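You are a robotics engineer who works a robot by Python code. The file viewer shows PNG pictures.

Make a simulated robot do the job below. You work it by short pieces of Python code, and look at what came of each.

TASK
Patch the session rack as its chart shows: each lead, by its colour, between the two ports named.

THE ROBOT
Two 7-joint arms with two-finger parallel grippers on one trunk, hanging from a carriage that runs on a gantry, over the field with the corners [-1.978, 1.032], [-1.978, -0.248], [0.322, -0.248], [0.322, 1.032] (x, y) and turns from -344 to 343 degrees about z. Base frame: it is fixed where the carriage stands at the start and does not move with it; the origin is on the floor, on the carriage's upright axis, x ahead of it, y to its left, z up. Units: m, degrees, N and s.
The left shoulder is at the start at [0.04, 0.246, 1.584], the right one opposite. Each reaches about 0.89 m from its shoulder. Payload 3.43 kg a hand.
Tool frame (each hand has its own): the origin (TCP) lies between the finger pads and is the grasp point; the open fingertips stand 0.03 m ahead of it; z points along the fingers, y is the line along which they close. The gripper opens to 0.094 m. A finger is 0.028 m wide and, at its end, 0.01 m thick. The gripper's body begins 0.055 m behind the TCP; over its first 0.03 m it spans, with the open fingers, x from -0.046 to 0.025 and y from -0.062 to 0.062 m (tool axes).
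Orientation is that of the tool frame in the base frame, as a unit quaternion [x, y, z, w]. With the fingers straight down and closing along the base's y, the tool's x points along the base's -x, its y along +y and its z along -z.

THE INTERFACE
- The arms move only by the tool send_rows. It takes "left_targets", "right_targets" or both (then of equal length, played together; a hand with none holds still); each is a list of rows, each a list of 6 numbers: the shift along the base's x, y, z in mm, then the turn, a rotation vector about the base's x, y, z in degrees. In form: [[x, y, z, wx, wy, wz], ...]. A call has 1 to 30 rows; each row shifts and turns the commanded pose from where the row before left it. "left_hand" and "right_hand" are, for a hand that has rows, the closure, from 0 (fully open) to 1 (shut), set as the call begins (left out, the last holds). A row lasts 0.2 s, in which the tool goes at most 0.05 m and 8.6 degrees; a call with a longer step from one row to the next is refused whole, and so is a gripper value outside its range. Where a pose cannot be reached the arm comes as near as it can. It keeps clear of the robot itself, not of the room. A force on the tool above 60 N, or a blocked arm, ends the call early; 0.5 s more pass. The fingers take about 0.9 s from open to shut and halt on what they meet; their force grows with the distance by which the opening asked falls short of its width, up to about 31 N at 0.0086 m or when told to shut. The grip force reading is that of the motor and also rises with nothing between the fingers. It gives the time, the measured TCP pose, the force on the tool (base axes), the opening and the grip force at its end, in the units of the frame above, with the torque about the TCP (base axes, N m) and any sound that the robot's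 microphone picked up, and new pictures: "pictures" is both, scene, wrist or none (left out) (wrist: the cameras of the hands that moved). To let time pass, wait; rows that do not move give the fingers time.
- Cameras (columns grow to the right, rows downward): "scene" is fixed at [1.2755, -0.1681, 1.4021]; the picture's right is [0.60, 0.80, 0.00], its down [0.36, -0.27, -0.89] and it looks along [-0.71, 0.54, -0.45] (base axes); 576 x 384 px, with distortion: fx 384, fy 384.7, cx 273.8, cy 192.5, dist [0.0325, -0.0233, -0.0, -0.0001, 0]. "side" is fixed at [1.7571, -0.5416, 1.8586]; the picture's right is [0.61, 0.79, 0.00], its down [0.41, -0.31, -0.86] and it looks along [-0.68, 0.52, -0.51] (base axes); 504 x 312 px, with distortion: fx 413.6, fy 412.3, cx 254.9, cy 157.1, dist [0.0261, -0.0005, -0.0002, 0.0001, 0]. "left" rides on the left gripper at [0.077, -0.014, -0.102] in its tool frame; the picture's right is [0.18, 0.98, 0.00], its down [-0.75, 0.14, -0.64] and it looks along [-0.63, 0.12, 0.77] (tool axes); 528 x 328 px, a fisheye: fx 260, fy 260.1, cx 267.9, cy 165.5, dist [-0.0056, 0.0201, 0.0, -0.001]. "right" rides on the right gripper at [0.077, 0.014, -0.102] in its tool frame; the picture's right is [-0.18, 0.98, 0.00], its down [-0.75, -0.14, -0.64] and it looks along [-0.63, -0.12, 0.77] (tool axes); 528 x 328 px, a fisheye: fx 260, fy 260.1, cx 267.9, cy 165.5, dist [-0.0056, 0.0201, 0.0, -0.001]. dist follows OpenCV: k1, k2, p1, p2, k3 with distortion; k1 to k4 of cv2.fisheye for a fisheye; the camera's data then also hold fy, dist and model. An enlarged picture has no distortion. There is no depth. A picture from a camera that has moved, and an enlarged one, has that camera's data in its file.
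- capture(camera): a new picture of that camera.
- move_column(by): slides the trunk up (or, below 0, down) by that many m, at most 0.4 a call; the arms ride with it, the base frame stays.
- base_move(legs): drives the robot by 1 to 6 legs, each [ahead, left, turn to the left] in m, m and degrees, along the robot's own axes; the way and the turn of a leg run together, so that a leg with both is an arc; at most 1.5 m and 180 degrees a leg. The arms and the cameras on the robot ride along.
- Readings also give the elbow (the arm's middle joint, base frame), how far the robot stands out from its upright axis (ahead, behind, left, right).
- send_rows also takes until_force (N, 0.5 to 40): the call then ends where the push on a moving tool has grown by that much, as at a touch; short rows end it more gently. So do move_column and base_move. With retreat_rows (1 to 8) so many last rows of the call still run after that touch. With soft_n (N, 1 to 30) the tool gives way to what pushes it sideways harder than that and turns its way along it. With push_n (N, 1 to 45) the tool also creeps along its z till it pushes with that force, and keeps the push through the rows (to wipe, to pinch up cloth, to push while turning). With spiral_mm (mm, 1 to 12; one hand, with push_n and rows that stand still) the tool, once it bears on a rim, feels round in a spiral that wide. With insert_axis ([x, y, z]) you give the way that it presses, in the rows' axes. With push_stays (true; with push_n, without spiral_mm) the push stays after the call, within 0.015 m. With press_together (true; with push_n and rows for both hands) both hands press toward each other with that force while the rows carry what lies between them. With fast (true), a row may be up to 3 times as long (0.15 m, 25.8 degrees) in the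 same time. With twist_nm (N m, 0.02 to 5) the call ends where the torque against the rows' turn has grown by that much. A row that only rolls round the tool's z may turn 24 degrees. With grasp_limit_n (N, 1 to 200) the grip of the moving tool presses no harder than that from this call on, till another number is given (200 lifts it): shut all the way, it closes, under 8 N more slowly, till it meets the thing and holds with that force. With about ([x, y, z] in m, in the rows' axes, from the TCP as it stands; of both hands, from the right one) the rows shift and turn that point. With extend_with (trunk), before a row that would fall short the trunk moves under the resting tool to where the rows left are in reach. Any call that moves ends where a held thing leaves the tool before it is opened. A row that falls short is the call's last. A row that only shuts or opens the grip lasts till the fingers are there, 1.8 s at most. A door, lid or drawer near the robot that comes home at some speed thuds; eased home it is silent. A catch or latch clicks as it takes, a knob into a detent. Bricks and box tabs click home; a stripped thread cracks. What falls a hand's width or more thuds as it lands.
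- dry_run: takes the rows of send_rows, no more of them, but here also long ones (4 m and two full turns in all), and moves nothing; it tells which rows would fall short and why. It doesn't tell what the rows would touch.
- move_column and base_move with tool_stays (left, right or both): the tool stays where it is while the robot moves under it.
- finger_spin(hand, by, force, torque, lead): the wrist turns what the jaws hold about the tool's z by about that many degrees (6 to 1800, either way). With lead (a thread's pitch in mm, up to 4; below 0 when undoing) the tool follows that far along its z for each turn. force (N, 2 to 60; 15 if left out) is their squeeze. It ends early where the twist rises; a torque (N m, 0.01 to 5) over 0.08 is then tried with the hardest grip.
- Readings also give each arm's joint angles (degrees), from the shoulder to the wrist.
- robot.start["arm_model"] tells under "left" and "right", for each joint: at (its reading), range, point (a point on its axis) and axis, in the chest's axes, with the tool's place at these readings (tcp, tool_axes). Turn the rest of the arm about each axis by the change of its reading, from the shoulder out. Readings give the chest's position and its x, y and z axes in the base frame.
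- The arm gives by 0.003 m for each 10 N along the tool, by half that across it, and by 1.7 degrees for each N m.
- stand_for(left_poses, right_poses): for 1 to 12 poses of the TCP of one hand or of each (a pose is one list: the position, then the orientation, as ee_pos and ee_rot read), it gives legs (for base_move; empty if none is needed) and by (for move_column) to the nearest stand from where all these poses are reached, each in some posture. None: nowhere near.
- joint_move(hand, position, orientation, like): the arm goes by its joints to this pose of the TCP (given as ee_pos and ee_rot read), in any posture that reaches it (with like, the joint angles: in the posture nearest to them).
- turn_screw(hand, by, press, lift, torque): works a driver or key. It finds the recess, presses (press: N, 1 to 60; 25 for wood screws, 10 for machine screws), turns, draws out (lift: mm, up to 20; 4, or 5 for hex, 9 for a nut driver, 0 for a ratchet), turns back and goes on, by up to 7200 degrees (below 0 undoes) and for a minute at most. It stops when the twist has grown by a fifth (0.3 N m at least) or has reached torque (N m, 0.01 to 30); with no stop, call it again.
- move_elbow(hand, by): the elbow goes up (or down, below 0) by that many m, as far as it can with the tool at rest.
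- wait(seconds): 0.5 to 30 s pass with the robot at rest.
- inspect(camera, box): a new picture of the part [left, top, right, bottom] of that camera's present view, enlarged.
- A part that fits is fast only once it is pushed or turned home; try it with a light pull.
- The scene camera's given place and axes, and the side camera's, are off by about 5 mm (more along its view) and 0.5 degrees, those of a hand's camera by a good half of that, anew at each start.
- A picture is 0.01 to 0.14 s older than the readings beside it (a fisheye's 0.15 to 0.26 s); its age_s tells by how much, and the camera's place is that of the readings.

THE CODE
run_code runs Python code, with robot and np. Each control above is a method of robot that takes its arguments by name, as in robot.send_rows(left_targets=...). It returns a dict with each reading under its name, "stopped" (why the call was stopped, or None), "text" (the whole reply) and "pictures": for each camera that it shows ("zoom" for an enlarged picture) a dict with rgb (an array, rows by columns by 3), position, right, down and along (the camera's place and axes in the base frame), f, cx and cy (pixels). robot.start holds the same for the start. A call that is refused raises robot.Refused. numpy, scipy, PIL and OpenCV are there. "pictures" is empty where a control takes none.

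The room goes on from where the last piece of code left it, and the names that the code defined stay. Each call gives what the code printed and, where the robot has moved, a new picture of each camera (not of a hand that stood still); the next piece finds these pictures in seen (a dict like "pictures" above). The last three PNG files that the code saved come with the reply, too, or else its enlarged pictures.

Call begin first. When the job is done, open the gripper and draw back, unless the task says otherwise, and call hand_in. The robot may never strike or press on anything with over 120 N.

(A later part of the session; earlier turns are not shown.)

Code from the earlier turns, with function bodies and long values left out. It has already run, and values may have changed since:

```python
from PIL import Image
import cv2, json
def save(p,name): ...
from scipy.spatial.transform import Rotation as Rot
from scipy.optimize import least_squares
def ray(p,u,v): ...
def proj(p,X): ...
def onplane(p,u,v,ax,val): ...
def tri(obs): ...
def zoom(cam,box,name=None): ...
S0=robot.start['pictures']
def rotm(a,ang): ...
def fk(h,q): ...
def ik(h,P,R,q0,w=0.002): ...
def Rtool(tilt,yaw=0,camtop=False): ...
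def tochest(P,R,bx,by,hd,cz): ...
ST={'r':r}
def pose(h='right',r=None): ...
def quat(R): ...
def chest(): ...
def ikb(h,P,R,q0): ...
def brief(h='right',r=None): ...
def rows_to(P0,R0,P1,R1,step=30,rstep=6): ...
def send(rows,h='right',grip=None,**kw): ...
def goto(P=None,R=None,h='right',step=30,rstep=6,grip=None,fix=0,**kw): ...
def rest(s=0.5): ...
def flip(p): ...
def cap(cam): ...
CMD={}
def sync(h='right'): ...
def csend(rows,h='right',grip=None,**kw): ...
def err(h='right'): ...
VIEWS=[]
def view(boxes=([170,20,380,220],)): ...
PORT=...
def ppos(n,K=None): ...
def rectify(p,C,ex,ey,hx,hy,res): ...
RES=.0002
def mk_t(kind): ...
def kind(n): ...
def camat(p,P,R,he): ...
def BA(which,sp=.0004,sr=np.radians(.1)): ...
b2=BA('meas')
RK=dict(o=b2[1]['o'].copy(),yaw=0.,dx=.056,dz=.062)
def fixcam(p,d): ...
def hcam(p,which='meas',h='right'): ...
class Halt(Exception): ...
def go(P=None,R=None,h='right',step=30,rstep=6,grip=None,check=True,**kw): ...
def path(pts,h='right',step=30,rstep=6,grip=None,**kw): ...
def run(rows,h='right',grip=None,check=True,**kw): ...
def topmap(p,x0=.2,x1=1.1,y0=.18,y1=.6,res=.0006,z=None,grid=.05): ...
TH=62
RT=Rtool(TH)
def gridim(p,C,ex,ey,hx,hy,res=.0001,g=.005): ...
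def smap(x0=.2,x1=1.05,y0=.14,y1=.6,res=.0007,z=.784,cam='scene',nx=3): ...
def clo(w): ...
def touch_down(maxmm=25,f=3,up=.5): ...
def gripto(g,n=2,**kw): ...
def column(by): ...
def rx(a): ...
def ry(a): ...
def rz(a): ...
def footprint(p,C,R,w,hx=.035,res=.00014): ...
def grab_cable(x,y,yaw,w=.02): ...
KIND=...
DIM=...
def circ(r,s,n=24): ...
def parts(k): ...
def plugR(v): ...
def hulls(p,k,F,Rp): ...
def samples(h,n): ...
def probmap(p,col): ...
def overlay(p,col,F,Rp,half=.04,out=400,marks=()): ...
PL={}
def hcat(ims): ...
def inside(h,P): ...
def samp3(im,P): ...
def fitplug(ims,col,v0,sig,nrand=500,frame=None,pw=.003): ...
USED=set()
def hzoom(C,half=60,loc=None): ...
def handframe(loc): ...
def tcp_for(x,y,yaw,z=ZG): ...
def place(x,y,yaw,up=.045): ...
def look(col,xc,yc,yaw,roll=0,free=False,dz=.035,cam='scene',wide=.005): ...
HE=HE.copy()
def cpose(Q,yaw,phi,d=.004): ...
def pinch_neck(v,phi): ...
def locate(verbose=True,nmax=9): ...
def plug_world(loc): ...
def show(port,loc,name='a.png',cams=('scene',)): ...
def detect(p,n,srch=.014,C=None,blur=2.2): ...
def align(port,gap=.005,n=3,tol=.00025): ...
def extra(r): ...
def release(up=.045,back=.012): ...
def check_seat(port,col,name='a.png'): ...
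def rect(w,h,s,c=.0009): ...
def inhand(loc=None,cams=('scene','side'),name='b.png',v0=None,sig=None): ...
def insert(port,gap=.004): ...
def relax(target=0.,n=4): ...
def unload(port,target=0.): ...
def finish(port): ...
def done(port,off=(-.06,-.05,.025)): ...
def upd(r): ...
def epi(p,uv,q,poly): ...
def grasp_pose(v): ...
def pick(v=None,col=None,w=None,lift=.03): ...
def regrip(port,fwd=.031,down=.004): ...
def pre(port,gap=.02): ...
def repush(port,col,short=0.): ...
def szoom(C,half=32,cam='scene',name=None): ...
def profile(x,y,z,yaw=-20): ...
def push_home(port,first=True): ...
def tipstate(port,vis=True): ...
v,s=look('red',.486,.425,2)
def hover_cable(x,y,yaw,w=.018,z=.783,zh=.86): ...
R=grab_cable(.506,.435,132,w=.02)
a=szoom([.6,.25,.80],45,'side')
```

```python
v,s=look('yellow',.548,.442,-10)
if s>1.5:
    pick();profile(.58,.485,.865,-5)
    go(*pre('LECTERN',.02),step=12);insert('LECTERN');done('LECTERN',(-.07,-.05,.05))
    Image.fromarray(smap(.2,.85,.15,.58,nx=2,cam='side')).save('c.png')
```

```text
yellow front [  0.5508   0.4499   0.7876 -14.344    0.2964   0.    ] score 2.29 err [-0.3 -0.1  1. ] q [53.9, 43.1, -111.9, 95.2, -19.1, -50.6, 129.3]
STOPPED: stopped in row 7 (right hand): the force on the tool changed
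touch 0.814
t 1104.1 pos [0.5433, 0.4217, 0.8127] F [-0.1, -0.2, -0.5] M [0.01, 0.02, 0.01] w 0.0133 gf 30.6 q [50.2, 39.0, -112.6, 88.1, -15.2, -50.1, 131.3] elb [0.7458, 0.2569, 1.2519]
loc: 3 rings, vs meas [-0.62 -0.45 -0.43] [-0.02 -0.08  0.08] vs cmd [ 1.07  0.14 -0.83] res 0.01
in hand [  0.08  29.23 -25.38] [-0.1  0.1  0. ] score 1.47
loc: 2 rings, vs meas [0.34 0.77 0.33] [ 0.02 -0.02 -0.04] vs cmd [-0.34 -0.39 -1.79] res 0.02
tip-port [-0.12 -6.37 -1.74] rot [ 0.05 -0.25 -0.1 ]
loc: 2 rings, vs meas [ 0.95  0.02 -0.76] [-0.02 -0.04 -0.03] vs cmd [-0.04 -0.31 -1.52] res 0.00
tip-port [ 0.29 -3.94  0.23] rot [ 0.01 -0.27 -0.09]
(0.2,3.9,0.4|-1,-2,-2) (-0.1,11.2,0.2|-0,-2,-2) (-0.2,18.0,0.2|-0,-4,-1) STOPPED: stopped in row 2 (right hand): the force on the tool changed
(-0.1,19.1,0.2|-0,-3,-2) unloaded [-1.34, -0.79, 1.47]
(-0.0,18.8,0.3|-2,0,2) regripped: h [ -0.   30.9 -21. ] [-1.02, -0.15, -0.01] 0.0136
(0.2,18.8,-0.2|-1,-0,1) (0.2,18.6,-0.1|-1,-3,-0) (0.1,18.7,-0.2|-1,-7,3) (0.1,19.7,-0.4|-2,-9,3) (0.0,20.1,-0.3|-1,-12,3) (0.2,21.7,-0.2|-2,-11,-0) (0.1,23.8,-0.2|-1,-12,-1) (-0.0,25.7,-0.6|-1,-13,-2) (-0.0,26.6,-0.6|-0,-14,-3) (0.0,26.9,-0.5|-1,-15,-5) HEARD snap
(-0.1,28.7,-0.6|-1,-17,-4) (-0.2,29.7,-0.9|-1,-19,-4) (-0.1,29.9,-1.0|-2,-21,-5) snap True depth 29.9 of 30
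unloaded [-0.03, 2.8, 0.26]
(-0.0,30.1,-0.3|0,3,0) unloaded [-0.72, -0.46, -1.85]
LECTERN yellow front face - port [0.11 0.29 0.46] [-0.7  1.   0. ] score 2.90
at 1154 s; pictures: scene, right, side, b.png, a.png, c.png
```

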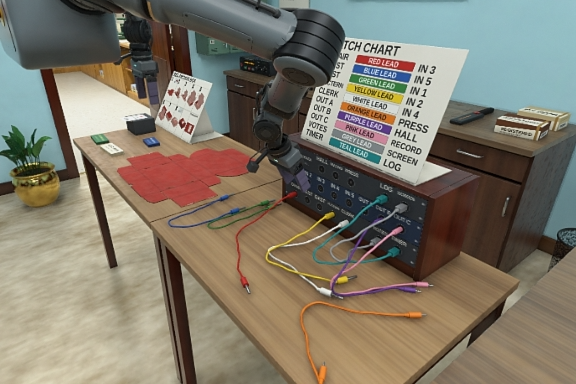

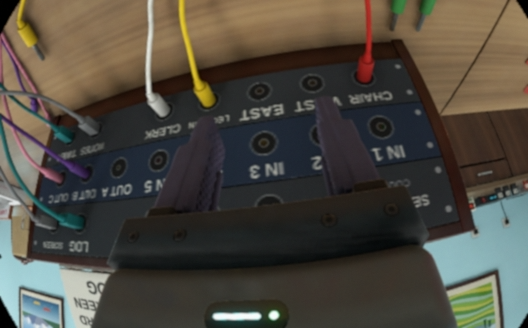

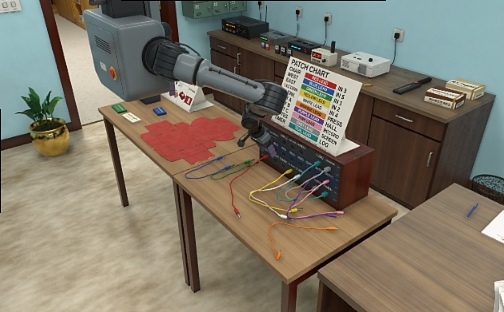

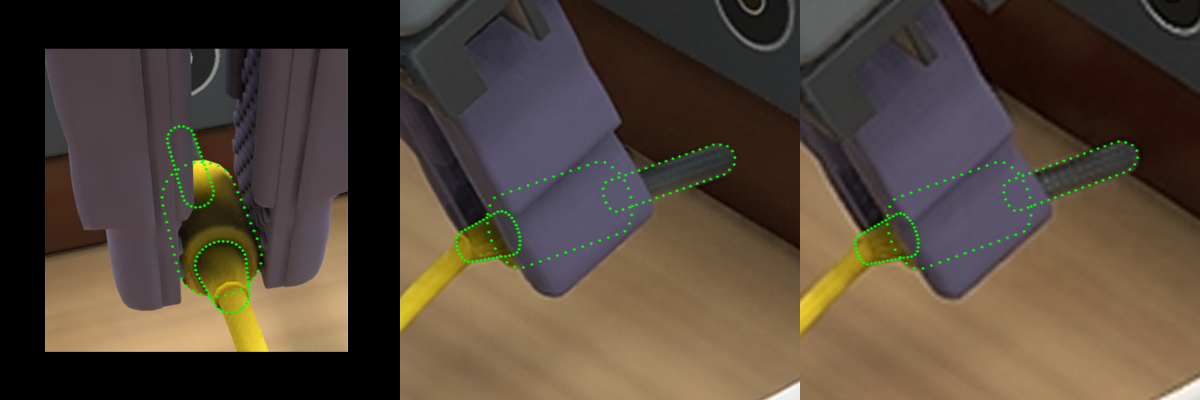

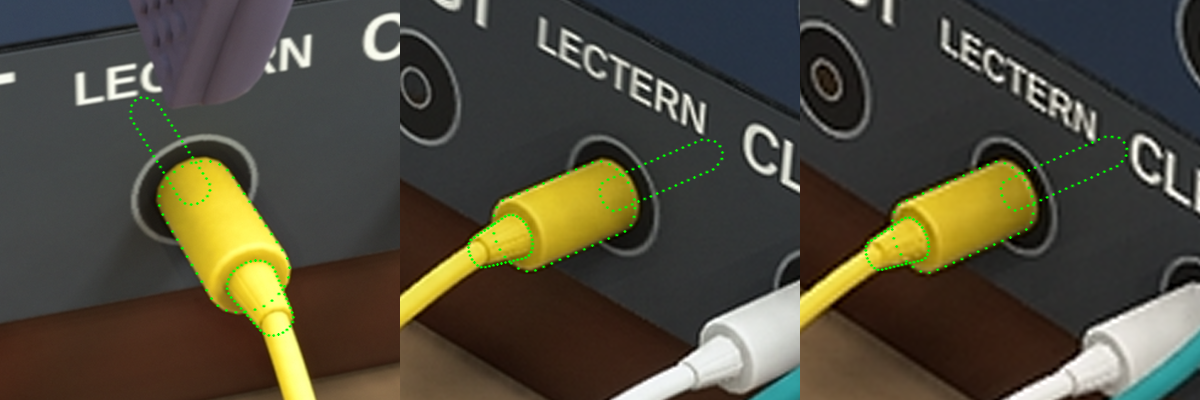

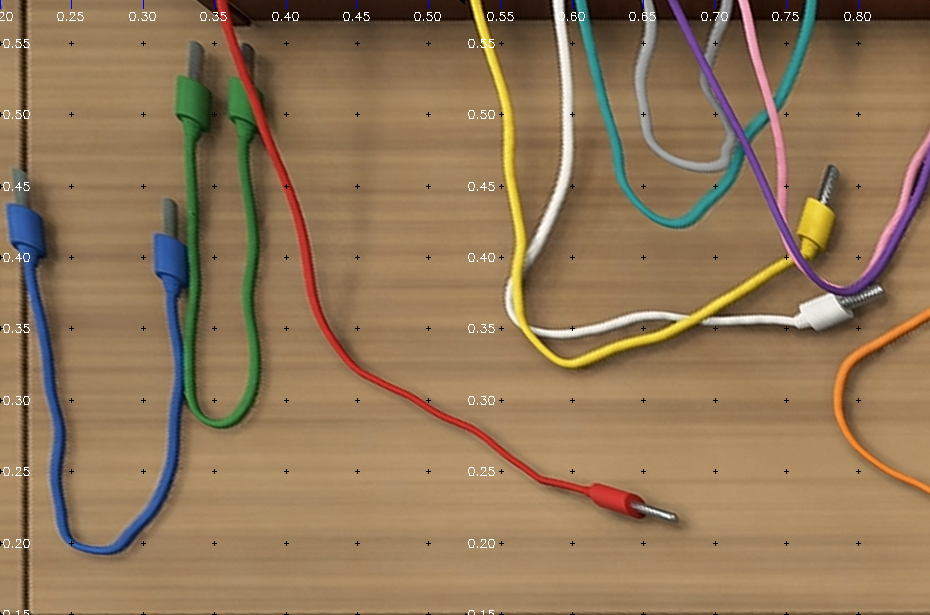

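```python
def look(col,xc,yc,yaw,roll=0,free=False,dz=.035,cam='scene',wide=.005,op=.045):
    k=KIND[col];a=rz(yaw)[:,1];hh=DIM[k]['h'] if abs(roll)<45 else DIM[k]['w'];v=np.r_[np.array([xc,yc,.78+hh/2])+a*.013,yaw,0,roll]
    P,R=grasp_pose(v);go(P+[0,0,.10]-a*.02,R,grip=clo(op));sp=szoom(v[:3],32 if cam=='scene' else 26,cam)
    go(P+[0,0,dz],R,step=15);rest()
    Pm,Rm=pose();ims=[hzoom(v[:3]-a*.005,55,((Pm+CMD['right'][0])/2,Rm)),sp]
    v,s=fitplug(ims,col,v,[wide,wide,.003 if free else .0006,8,6 if free else .7,(10 if free else 0) if k=='usb' else 0],700)
    PL.update(col=col,v=v,ims=ims);print(col,'front',v,'score %.2f'%s,'q',ST['r']['right_joint angles'])
    Image.fromarray(hcat([overlay(p,col,v[:3],plugR(v),out=330) for p in ims]+[footprint(ims[0],v[:3]-rz(v[3])[:,1]*.018,Rtool(90,v[3]),DIM[k]['w']+.010,.036,.00022)])).save('a.png')
    return v,s
go([.40,.45,.94],RT);v,s=look('green',.376,.508,0)
if s>1.5:
    pick(lift=0);P=CMD['right'][0];path([(P+[0,-.01,.03],None),(P+[0,-.03,.12],RT),([.47,.45,.94],RT),([.51,.45,.90],RT)],step=12);profile(.53,.48,.868,-3)
    Image.fromarray(smap(.2,.7,.15,.58,nx=1,cam='side')).save('c.png')
```

```text
green front [ 0.3764  0.5157  0.7873 -2.2826  0.2963  0.    ] score 1.86 q [56.6, 17.9, -109.0, 76.2, -31.3, -45.7, 133.2]
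STOPPED: stopped in row 7 (right hand): the force on the tool changed
touch 0.8138
t 1164.7 pos [0.377, 0.4873, 0.8144] F [0.6, -0.6, 0.8] M [-0.02, -0.02, 0.01] w 0.0132 gf 30.8 q [53.3, 14.4, -110.7, 68.8, -27.1, -44.5, 132.9] elb [0.6081, 0.3063, 1.2322]
loc: 1 rings, vs meas [-1.09 -0.13 -0.09] [-0.01  0.01  0.05] vs cmd [-0.2  -0.26 -1.99] res 0.01
in hand [ -0.01  28.04 -25.75] [-0.1  0.4  0. ] score 1.51
at 1172 s; pictures: scene, right, side, a.png, b.png, c.png
```

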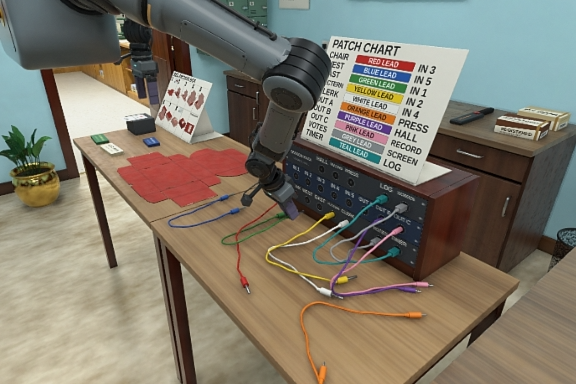

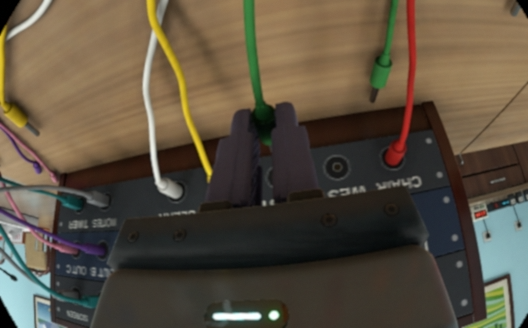

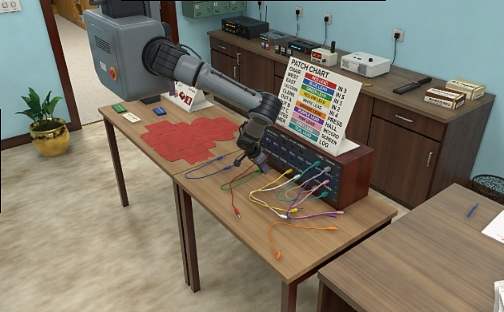

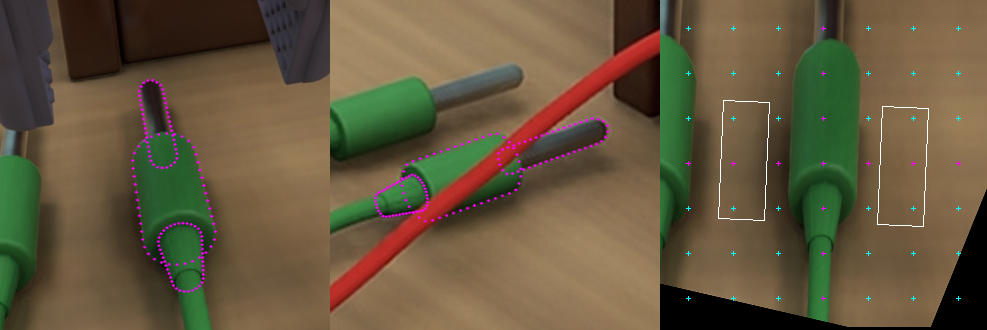

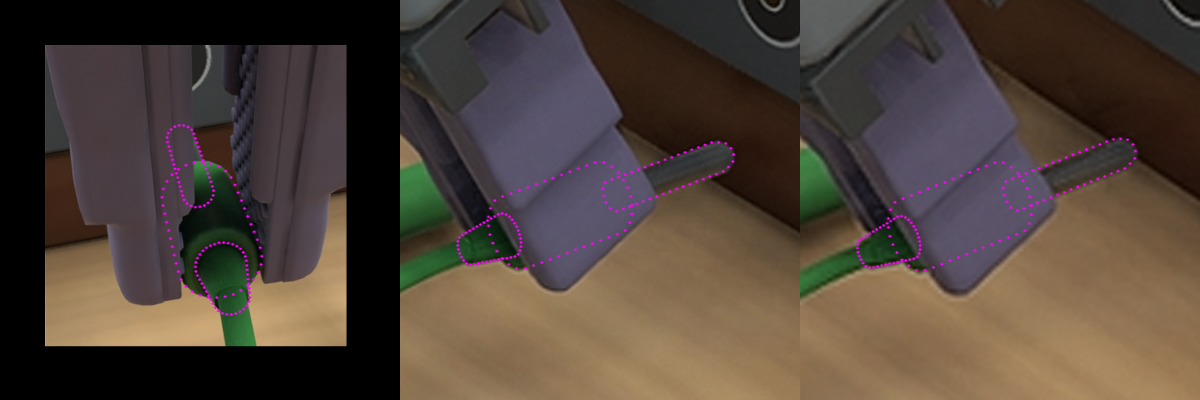

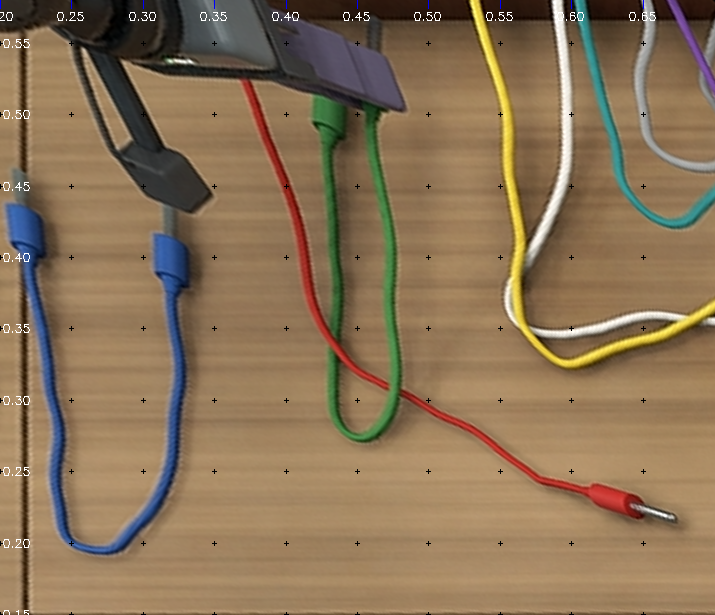

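```python
path([([.50,.45,.91],RT),([.46,.45,.935],RT),([.36,.46,.93],RT),([.33,.47,.88],RT)],step=10);rest()
a=smap(.2,.6,.15,.58,nx=1,cam='side',res=.001)
Image.fromarray(hcat([a,szoom([.38,.42,.8],50)['rgb']])).save('a.png');brief()
```

```text
t 1178.3 pos [0.3297, 0.4692, 0.8799] F [-0.4, -1.5, -0.4] M [0.01, -0.01, -0.01] w 0.0132 gf 30.5 q [55.0, 14.3, -102.5, 79.8, -41.0, -53.0, 138.3] elb [0.6092, 0.3174, 1.2401]
at 1178 s; pictures: scene, right, side, a.png
```

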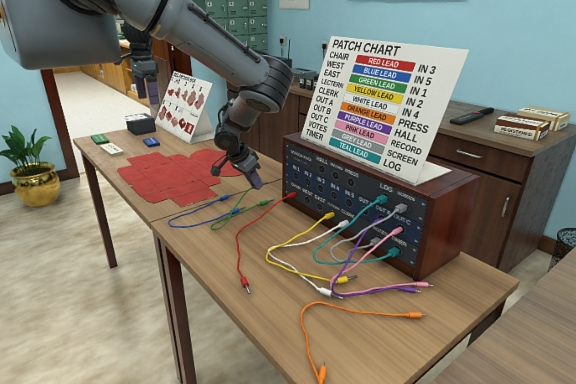

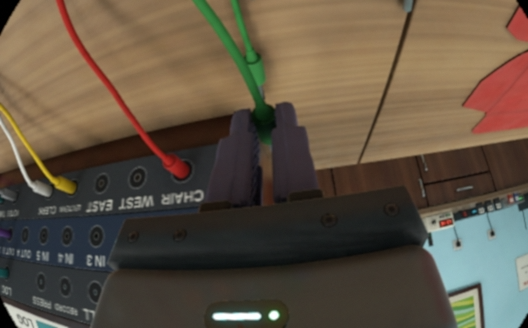

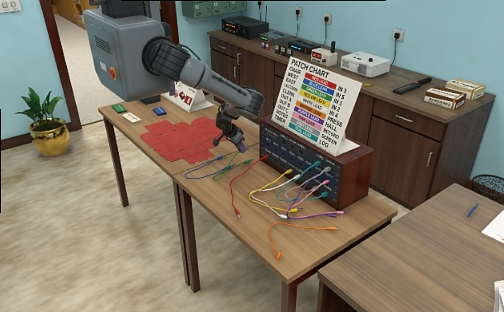

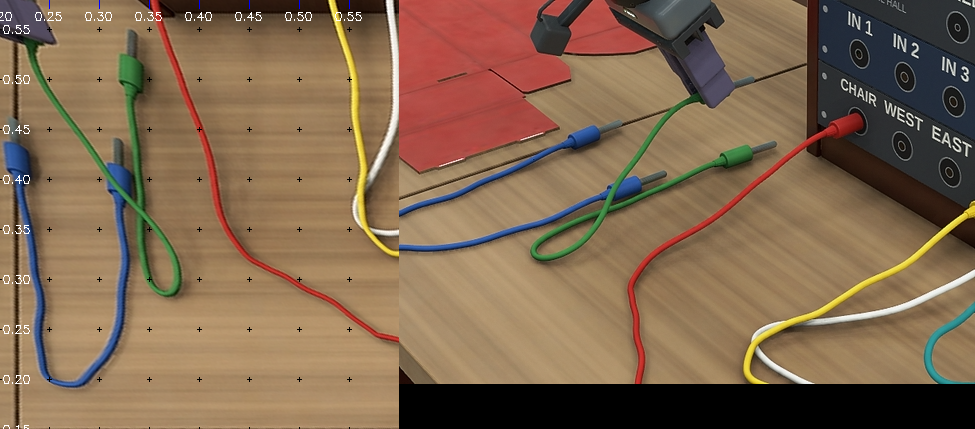

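```python
go([.36,.45,1.0],Rtool(TH,15),step=12);column(.17);go([.37,.43,1.27],Rtool(TH,25),step=12);rest(1);brief();a=szoom([.37,.40,.92],55,'side')
Image.fromarray(a['rgb']).save('a.png')
```

```text
t 1187.1 pos [0.3693, 0.4301, 1.2703] F [-0.1, 0.0, 0.4] M [0.01, -0.01, 0.02] w 0.0132 gf 30.9 q [73.7, 32.4, -90.8, 120.7, -73.3, -40.7, 146.2] elb [0.7096, 0.3378, 1.5255]
at 1187 s; pictures: scene, right, left, side, a.png
```

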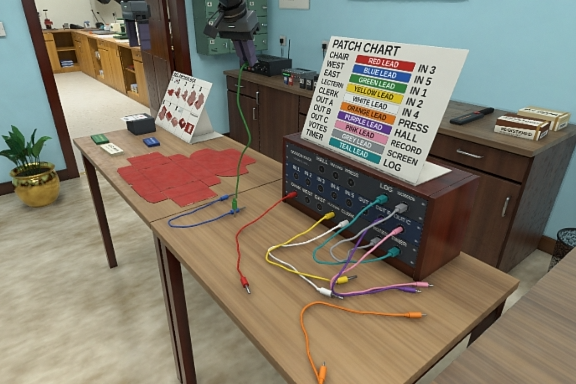

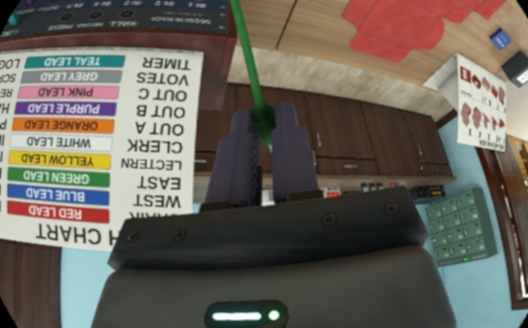

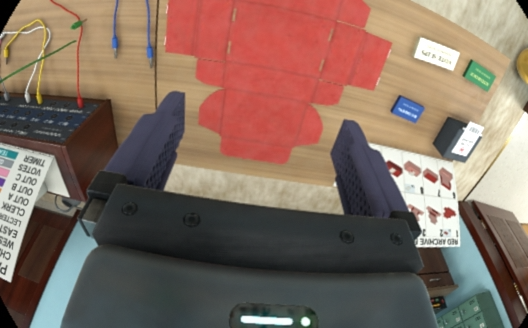

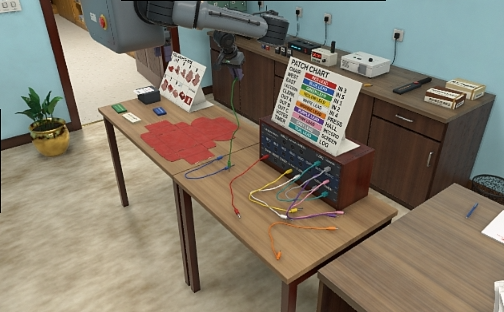

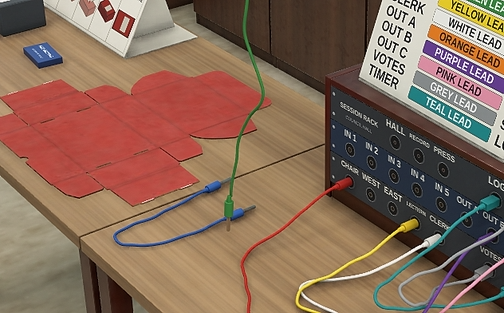

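```python
R=Rtool(TH,30)
go([.37,.42,1.285],R,step=10);go([.355,.32,1.285],Rtool(TH,40),step=8);rest(2);a=szoom([.37,.28,.85],45,'side');brief()
column(-.03);go([.42,.32,1.19],Rtool(TH,35),step=8);column(-.05);go([.49,.35,1.07],Rtool(TH,20),step=10);column(-.05);b=szoom([.42,.28,.85],45,'side')
go([.53,.41,.96],Rtool(TH,5),step=10);upd(robot.move_column(by=-.04,tool_stays='right'));sync();go(*pre('EAST',.03),step=10);rest()
h0=PL['h'].copy();inhand(v0=h0,sig=[.0002,.0008,.0005,.2,1.5,0]);PL['h'][0]=.0001;PL['h'][3]=0;PL['h'][2]+=.0002
Image.fromarray(hcat([a['rgb'],b['rgb'],smap(.2,.7,.13,.58,nx=1,cam='side',res=.001)])).save('a.png')
```

```text
t 1196.0 pos [0.3544, 0.3198, 1.2859] F [-0.8, 0.2, 0.0] M [0.0, 0.0, 0.02] w 0.0132 gf 30.8 q [82.4, 28.5, -101.7, 138.5, -73.0, -41.5, 154.5] elb [0.6885, 0.3573, 1.5593]
loc: 1 rings, vs meas [-0.45 -0.06  0.05] [0.   0.01 0.02] vs cmd [-0.72  0.36 -0.57] res 0.00
in hand [  0.09  28.18 -25.91] [-0.1  1.4  0. ] score 1.47
at 1213 s; pictures: scene, right, left, side, b.png, a.png
```

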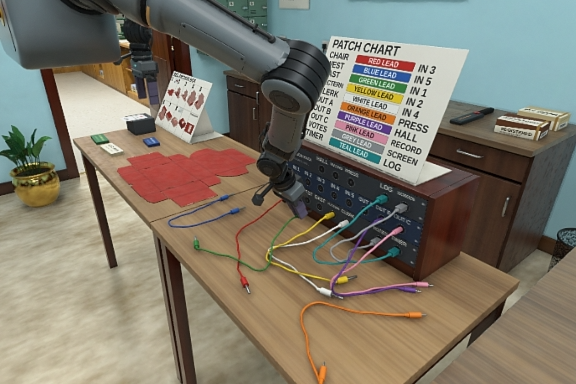

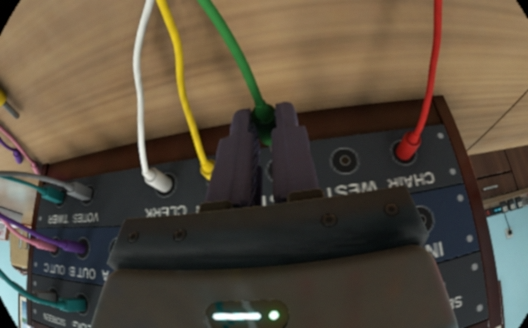

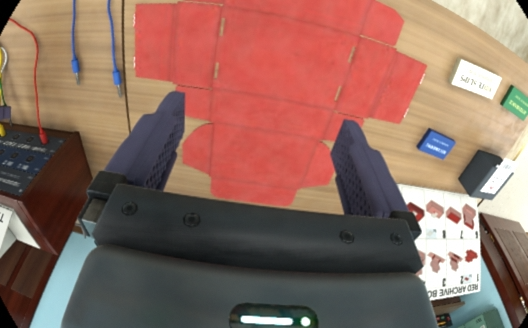

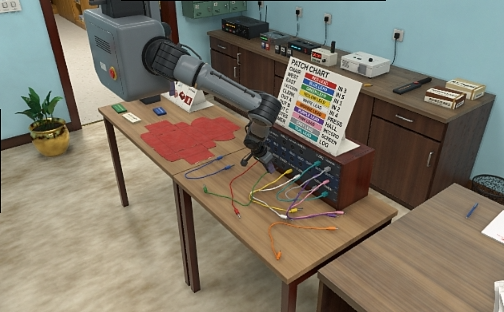

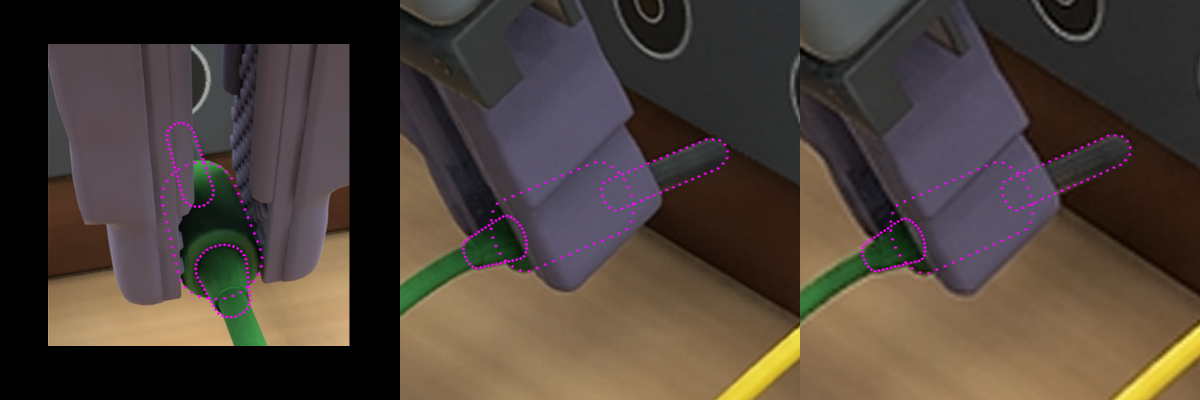

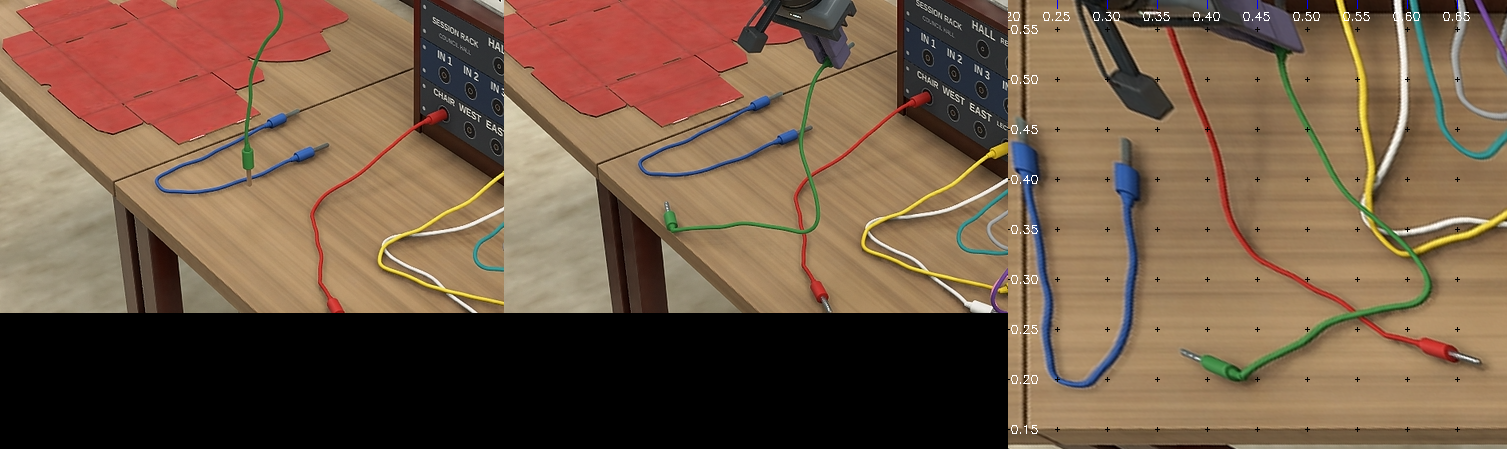

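```python
LV=dict(CHAIR=2,WEST=2,EAST=1,LECTERN=4,CLERK=4,IN1=2,IN2=2,IN3=3,IN4=4,IN5=4,HALL=3,RECORD=4,PRESS=4,OUTA=5,OUTB=5,LOG=5,VOTES=5)
LT={};LH=(.019,.008);LOFF=np.array([0,0,.025])
for n,k in LV.items():
    v=VIEWS[k];e=b2[2][k];p=camat(v['z'][0],v['meas'][0]+e[:3],Rot.from_rotvec(e[3:]).as_matrix()@v['meas'][1],HE)
    d=detect(p,n,.004);off=d[2]-ppos(n)
    LT[n]=rectify(p,ppos(n)+LOFF+off,[1,0,0],[0,0,-1],*LH,RES).astype(np.float32).mean(2)
def detect_label(p,n,srch=.004):
    C=ppos(n)+LOFF;im=cv2.GaussianBlur(rectify(p,C,[1,0,0],[0,0,-1],LH[0]+srch,LH[1]+srch,RES).astype(np.float32).mean(2),(0,0),1.8)
    m=cv2.matchTemplate(im,LT[n],cv2.TM_CCOEFF_NORMED);j,i=np.unravel_index(m.argmax(),m.shape)
    if not(0<i<m.shape[1]-1 and 0<j<m.shape[0]-1):return None
    di=.5*(m[j,i-1]-m[j,i+1])/(m[j,i-1]-2*m[j,i]+m[j,i+1]);dj=.5*(m[j-1,i]-m[j+1,i])/(m[j-1,i]-2*m[j,i]+m[j+1,i])
    X=C+np.array([(i+di-(m.shape[1]-1)/2)*RES,0,-(j+dj-(m.shape[0]-1)/2)*RES]);return proj(p,X),float(m.max()),X
def locate(verbose=True,nmax=5):
    P,R=pose();full=camat(S0['right'],P,R,HE);cand=[]
    for n,lab in [(n,0) for n in PORT if n not in USED]+[(n,1) for n in LT]:
        X=ppos(n)+LOFF*lab;d=np.linalg.norm(X-full['position']);u,v=proj(full,X);rad=260*(.0135,.02)[lab]/d;rv=rad*(1,.4)[lab]
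        if (X-full['position'])@full['along']/d<.42 or not(rad<u<528-rad and rv<v<328-rv):continue
        if 105-rad*.6<u<440+rad*.6 and v>(212-(u-120)*.095)-rv*.6:continue
        if ST['r']['right_gripper_width']<.03 and 215-rad*.6<u<312+rad*.6 and v>100:continue
        cand.append((d+.02*lab,n,lab,u,v,rad))
    cand.sort();zs=[];ob=[]
    for d,n,lab,u,v,rad in cand[:nmax+5]:
        hf=max(27,rad*(1.7,1.4)[lab]);uu=np.clip(u,hf,528-hf);vv=np.clip(v,hf,328-hf)
        z=zoom('right',[uu-hf,vv-hf,uu+hf,vv+hf]);p=camat(z,P,R,HE);dd=detect_label(p,n) if lab else detect(p,n,.004)
        if dd and dd[1]>(.88,.85)[lab]:
            ob.append((len(zs),ppos(n)+LOFF*lab,dd[0],n+'*'*lab));zs.append(z)
            if len(ob)>=nmax:break
    if not ob:
        print('no rings');ST['loc']=(P,R);ST['nr']=0;return P,R
    def un(x):return P+x[:3],Rot.from_rotvec(x[3:]).as_matrix()@R
    def f(x):
        r=[]
        for k,X0,uv,_ in ob:
            X=onplane(camat(zs[k],*un(x),HE),*uv,1,RK['o'][1]);r+=list((X-X0)[[0,2]]/.00008)
        return np.r_[r,x[:3]/.0007,x[3:]/np.radians(.12)]
    s=least_squares(f,np.zeros(6),x_scale=.001,loss='soft_l1',f_scale=2);ST['loc']=un(s.x);ST['nr']=len(ob)
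    if verbose:print('loc',[o[3] for o in ob],(s.x[:3]*1000).round(2),'res %.2f'%(np.std(s.fun[:-6])*.08))
    return ST['loc']
locate()
if ST['nr']>=2:
    insert('EAST');done('EAST',(-.07,-.05,.05))
    Image.fromarray(smap(.2,.85,.15,.58,nx=2,cam='side',res=.0009)).save('c.png')
```

```text
loc ['WEST', 'CHAIR*', 'OUTB*', 'VOTES*'] [-0.12 -0.73  0.3 ] res 0.05
loc ['WEST', 'WEST*', 'CHAIR*', 'OUTB*', 'VOTES*'] [ 0.91 -1.2   0.91] res 0.06
tip-port [-0.45 -6.6  -0.19] rot [-0.23 -0.04 -0.09]
loc ['WEST', 'WEST*', 'CHAIR*', 'OUTB*', 'VOTES*'] [-0.43  0.89  0.62] res 0.04
tip-port [ 0.66 -3.94 -0.24] rot [-0.3  -0.01 -0.05]
loc ['WEST', 'WEST*', 'CHAIR*', 'CLERK*', 'OUTB*'] [-0.68 -1.19  0.91] res 0.04
tip-port [-0.2 -3.3  0.7] rot [-0.24  0.01 -0.05]
(-0.1,4.7,0.6|0,0,-1) (-0.1,10.6,-0.1|1,-3,1) (-0.1,17.0,-1.0|0,-5,1) (-0.1,18.2,-1.1|1,-7,0) unloaded [-0.27, -0.37, -0.19]
(-0.0,18.3,-0.7|-0,-0,-0) regripped: h [  0.3  30.3 -20.6] [-0.6, -0.72, 0.57] 0.0133
(0.2,18.3,-0.2|-1,-0,0) (0.2,18.3,-0.2|-1,-2,-0) (0.2,18.3,-0.3|-1,-7,1) (0.2,18.9,-0.4|-1,-9,1) (0.1,19.4,-0.5|-1,-11,-0) (0.1,22.4,0.1|-1,-9,-1) (0.1,24.4,0.1|-1,-10,-2) (0.1,25.7,-0.0|-1,-10,-3) (0.1,28.0,-0.0|0,-11,-3) HEARD snap
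(0.1,29.6,-0.1|-0,-12,-4) (0.1,29.8,-0.2|1,-15,-2) snap True depth 29.8 of 30
unloaded [-1.1, 2.34, -0.05]
(0.1,29.8,0.6|-1,2,0) unloaded [-0.55, 0.46, -0.77]
EAST green front face - port [-0.06  0.25  0.32] [0.1 0.6 0. ] score 2.32
at 1257 s; pictures: scene, right, side, a.png, c.png
```

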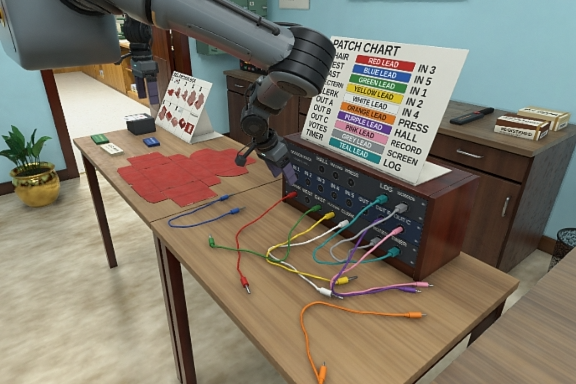

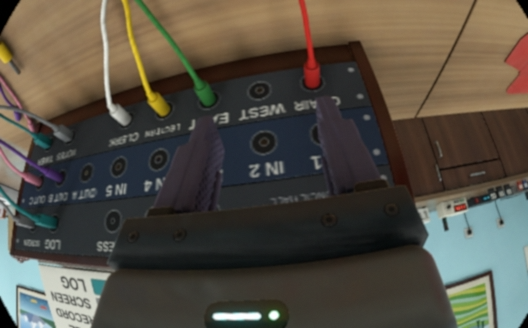

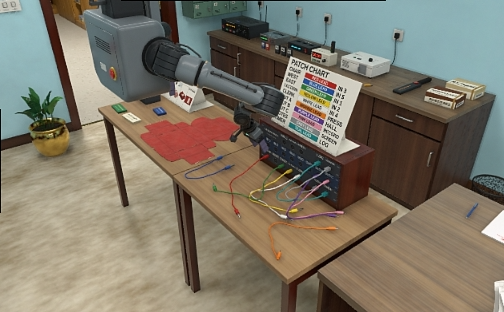

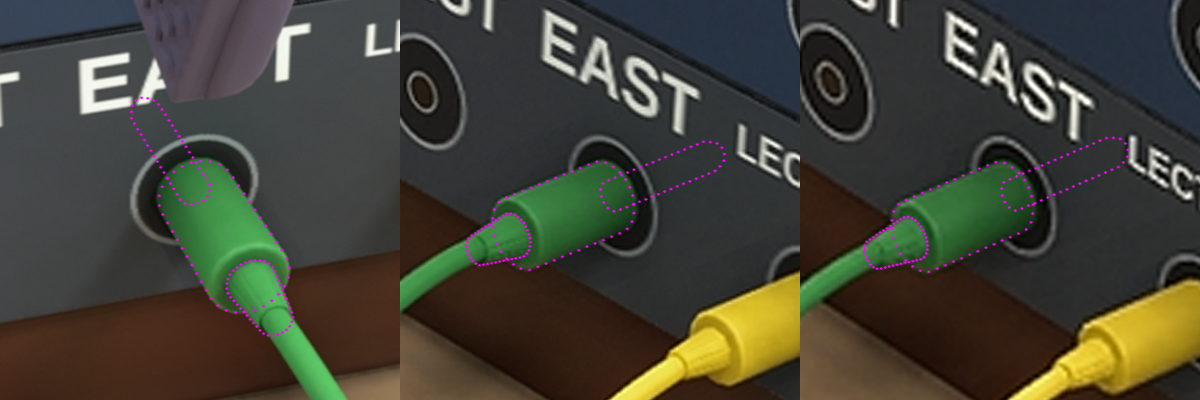

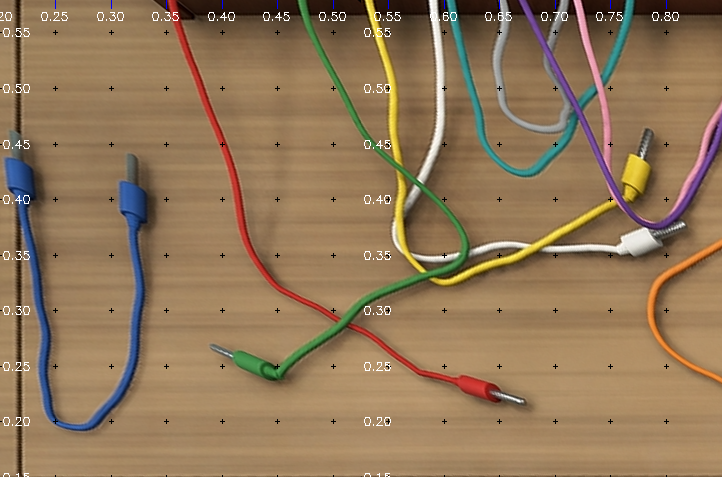

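```python
go([.36,.40,.95],Rtool(TH,5));v,s=look('blue',.324,.398,1)
if s>1.5:
    pick();go([.32,.40,.96],Rtool(TH,15),step=12);column(.12);go([.41,.43,1.09],Rtool(TH,10),step=12);column(-.09);go([.475,.45,.93],RT,step=10);profile(.481,.485,.868,0)
    Image.fromarray(smap(.15,.7,.15,.58,nx=1,cam='side',res=.001)).save('c.png')
```

```text
blue front [ 0.325   0.4074  0.7881  1.1084 -0.1907  0.    ] score 2.02 q [48.9, 15.3, -107.9, 86.6, -33.9, -61.4, 138.2]
STOPPED: stopped in row 7 (right hand): the force on the tool changed
touch 0.8142
t 1266.9 pos [0.3266, 0.3759, 0.8142] F [-0.2, 1.8, 0.4] M [-0.02, 0.02, 0.0] w 0.0131 gf 30.5 q [48.5, 12.5, -113.4, 80.7, -27.5, -58.0, 137.1] elb [0.6003, 0.2887, 1.2081]
loc ['OUTA', 'OUTA*', 'OUTB*', 'VOTES*', 'LOG*'] [-0.12  0.76 -0.57] res 0.04
in hand [ -0.03  30.02 -24.96] [-0.   0.3  0. ] score 1.52
at 1281 s; pictures: scene, right, left, side, a.png, b.png, c.png
```

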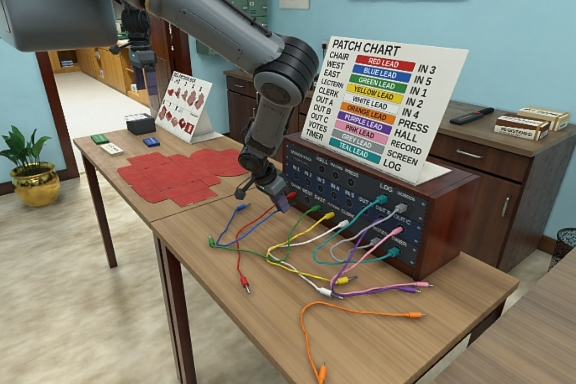

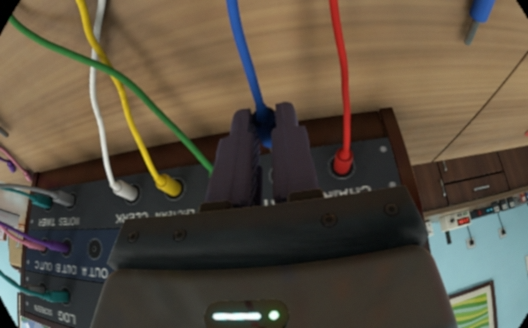

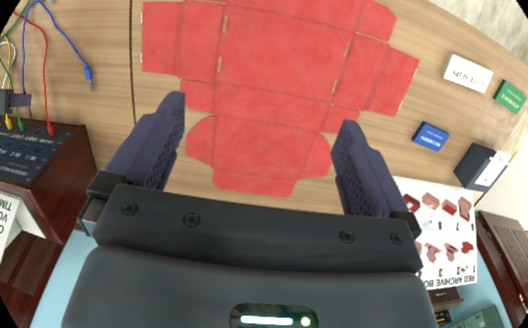

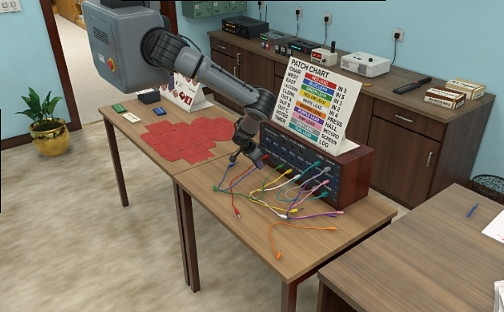

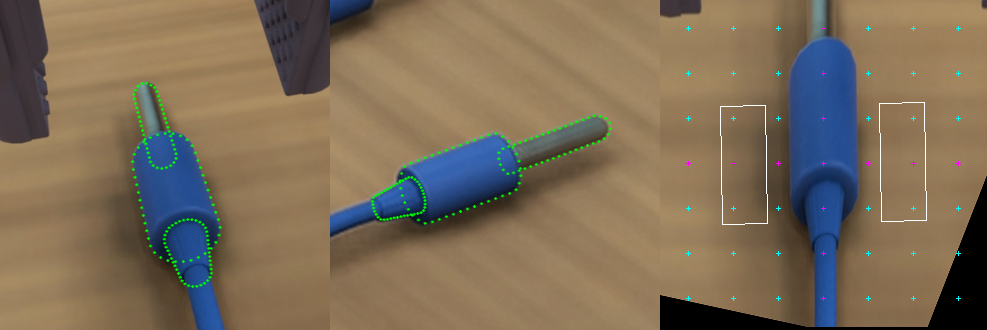

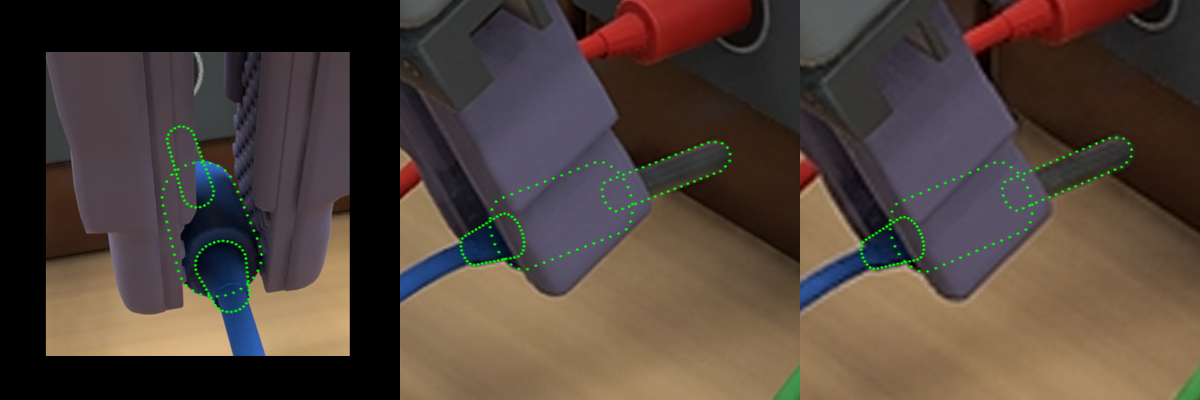

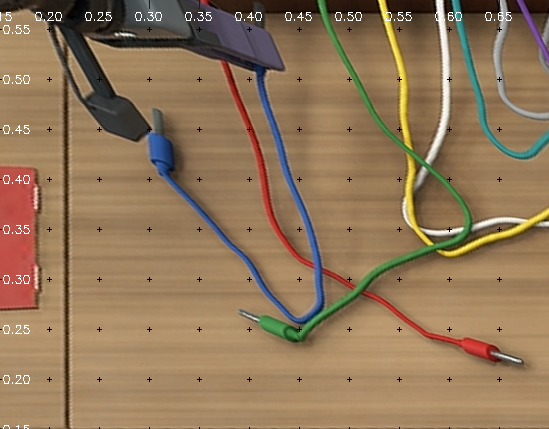

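```python
print(PL.keys(), PL['col'])
go(*pre('WEST',.02),step=12)
insert('WEST')
```

```text
dict_keys(['col', 'v', 'ims', 'gP', 'gw', 'h', 'hims']) blue
loc ['CHAIR*', 'OUTA', 'OUTA*', 'OUTB*', 'VOTES*'] [-0.58  0.27  0.23] res 0.06
tip-port [ 1.08 -6.33 -1.45] rot [ 0.1  -0.04  0.08]
loc ['CHAIR*', 'OUTA', 'OUTA*', 'OUTB*', 'VOTES*'] [-0.42 -0.03  0.77] res 0.06
tip-port [ 0.1  -3.74 -0.12] rot [ 0.09 -0.04  0.03]
(-0.2,4.5,0.2|0,-0,0) (-0.1,11.1,0.3|0,-3,1) (-0.1,17.1,-0.7|0,-6,3) (-0.1,18.1,-0.8|0,-9,3) unloaded [-0.33, -0.7, -0.08]
(-0.1,18.1,-0.4|-0,-0,0) regripped: h [  0.3  30.7 -20.7] [-1.22, 0.24, 0.52] 0.0132
(0.2,18.1,-0.3|-2,0,0) (0.1,18.1,-0.3|-1,-3,0) (0.1,18.2,-0.5|-1,-6,1) (0.2,18.1,-0.6|-2,-7,0) (0.1,19.1,-0.6|-1,-10,-0) (0.1,19.7,-0.6|-1,-11,-2) (0.1,22.2,-0.0|-1,-11,-4) (0.0,24.4,-0.0|-0,-11,-3) (0.1,26.9,-0.2|-0,-11,-3) HEARD snap
(0.0,28.4,-0.1|-0,-12,-5) (-0.0,29.9,-0.2|-1,-13,-5) (0.0,29.9,-0.3|-0,-16,-3) snap True depth 29.9 of 30
unloaded [0.46, 2.41, 0.45]
(0.1,29.9,0.3|1,3,0) unloaded [-0.49, -0.17, -1.59]
at 1320 s; pictures: scene, right, side, 3284_zoom.png, 3285_zoom.png, 3286_zoom.png
```

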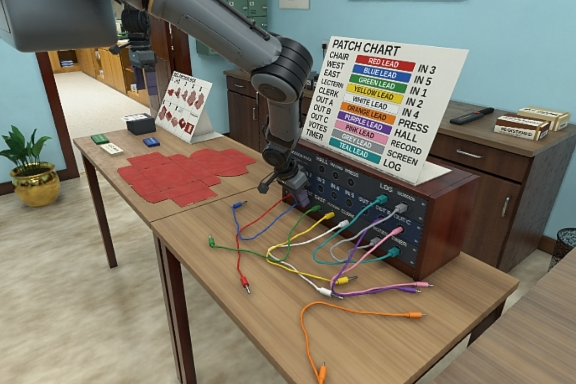

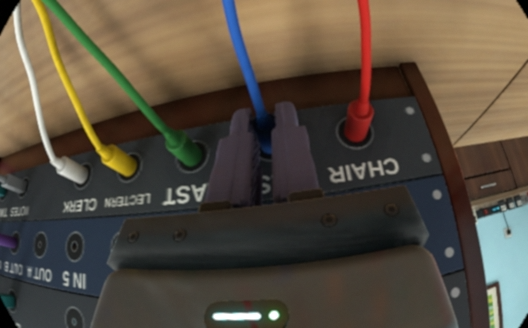

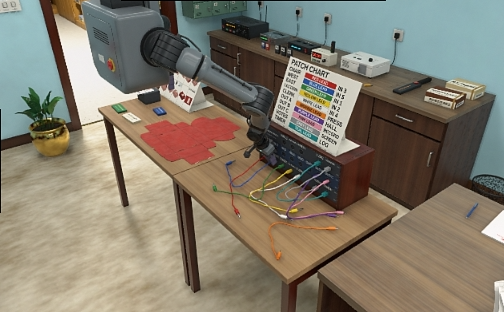

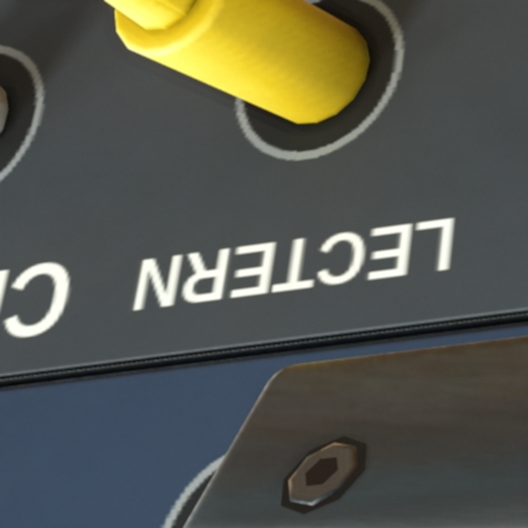

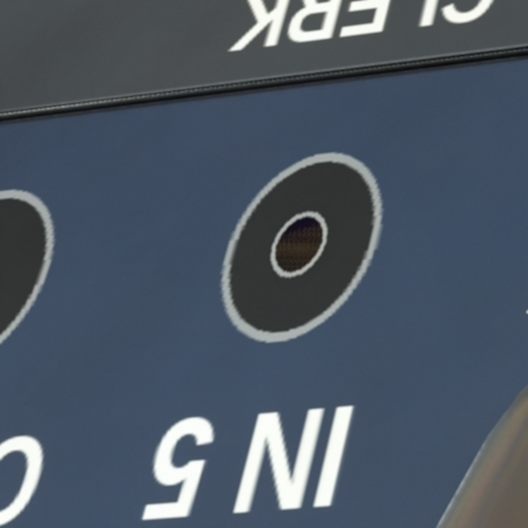

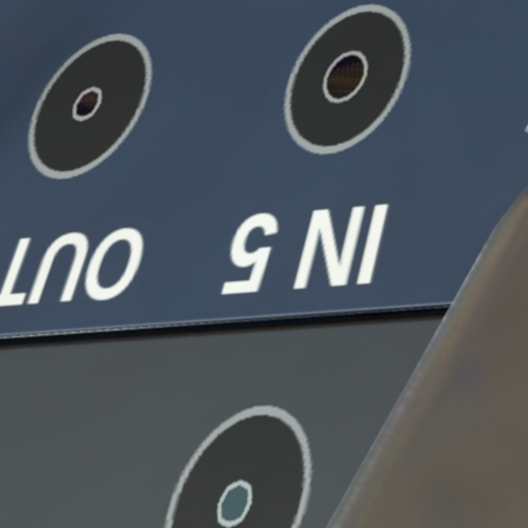

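```python
done('WEST',(-.07,-.05,.05))
import inspect as _i
```

```text
WEST blue front face - port [0.07 0.44 0.18] [-0.1  0.3  0. ] score 2.63
at 1325 s; pictures: scene, right, side, a.png
```

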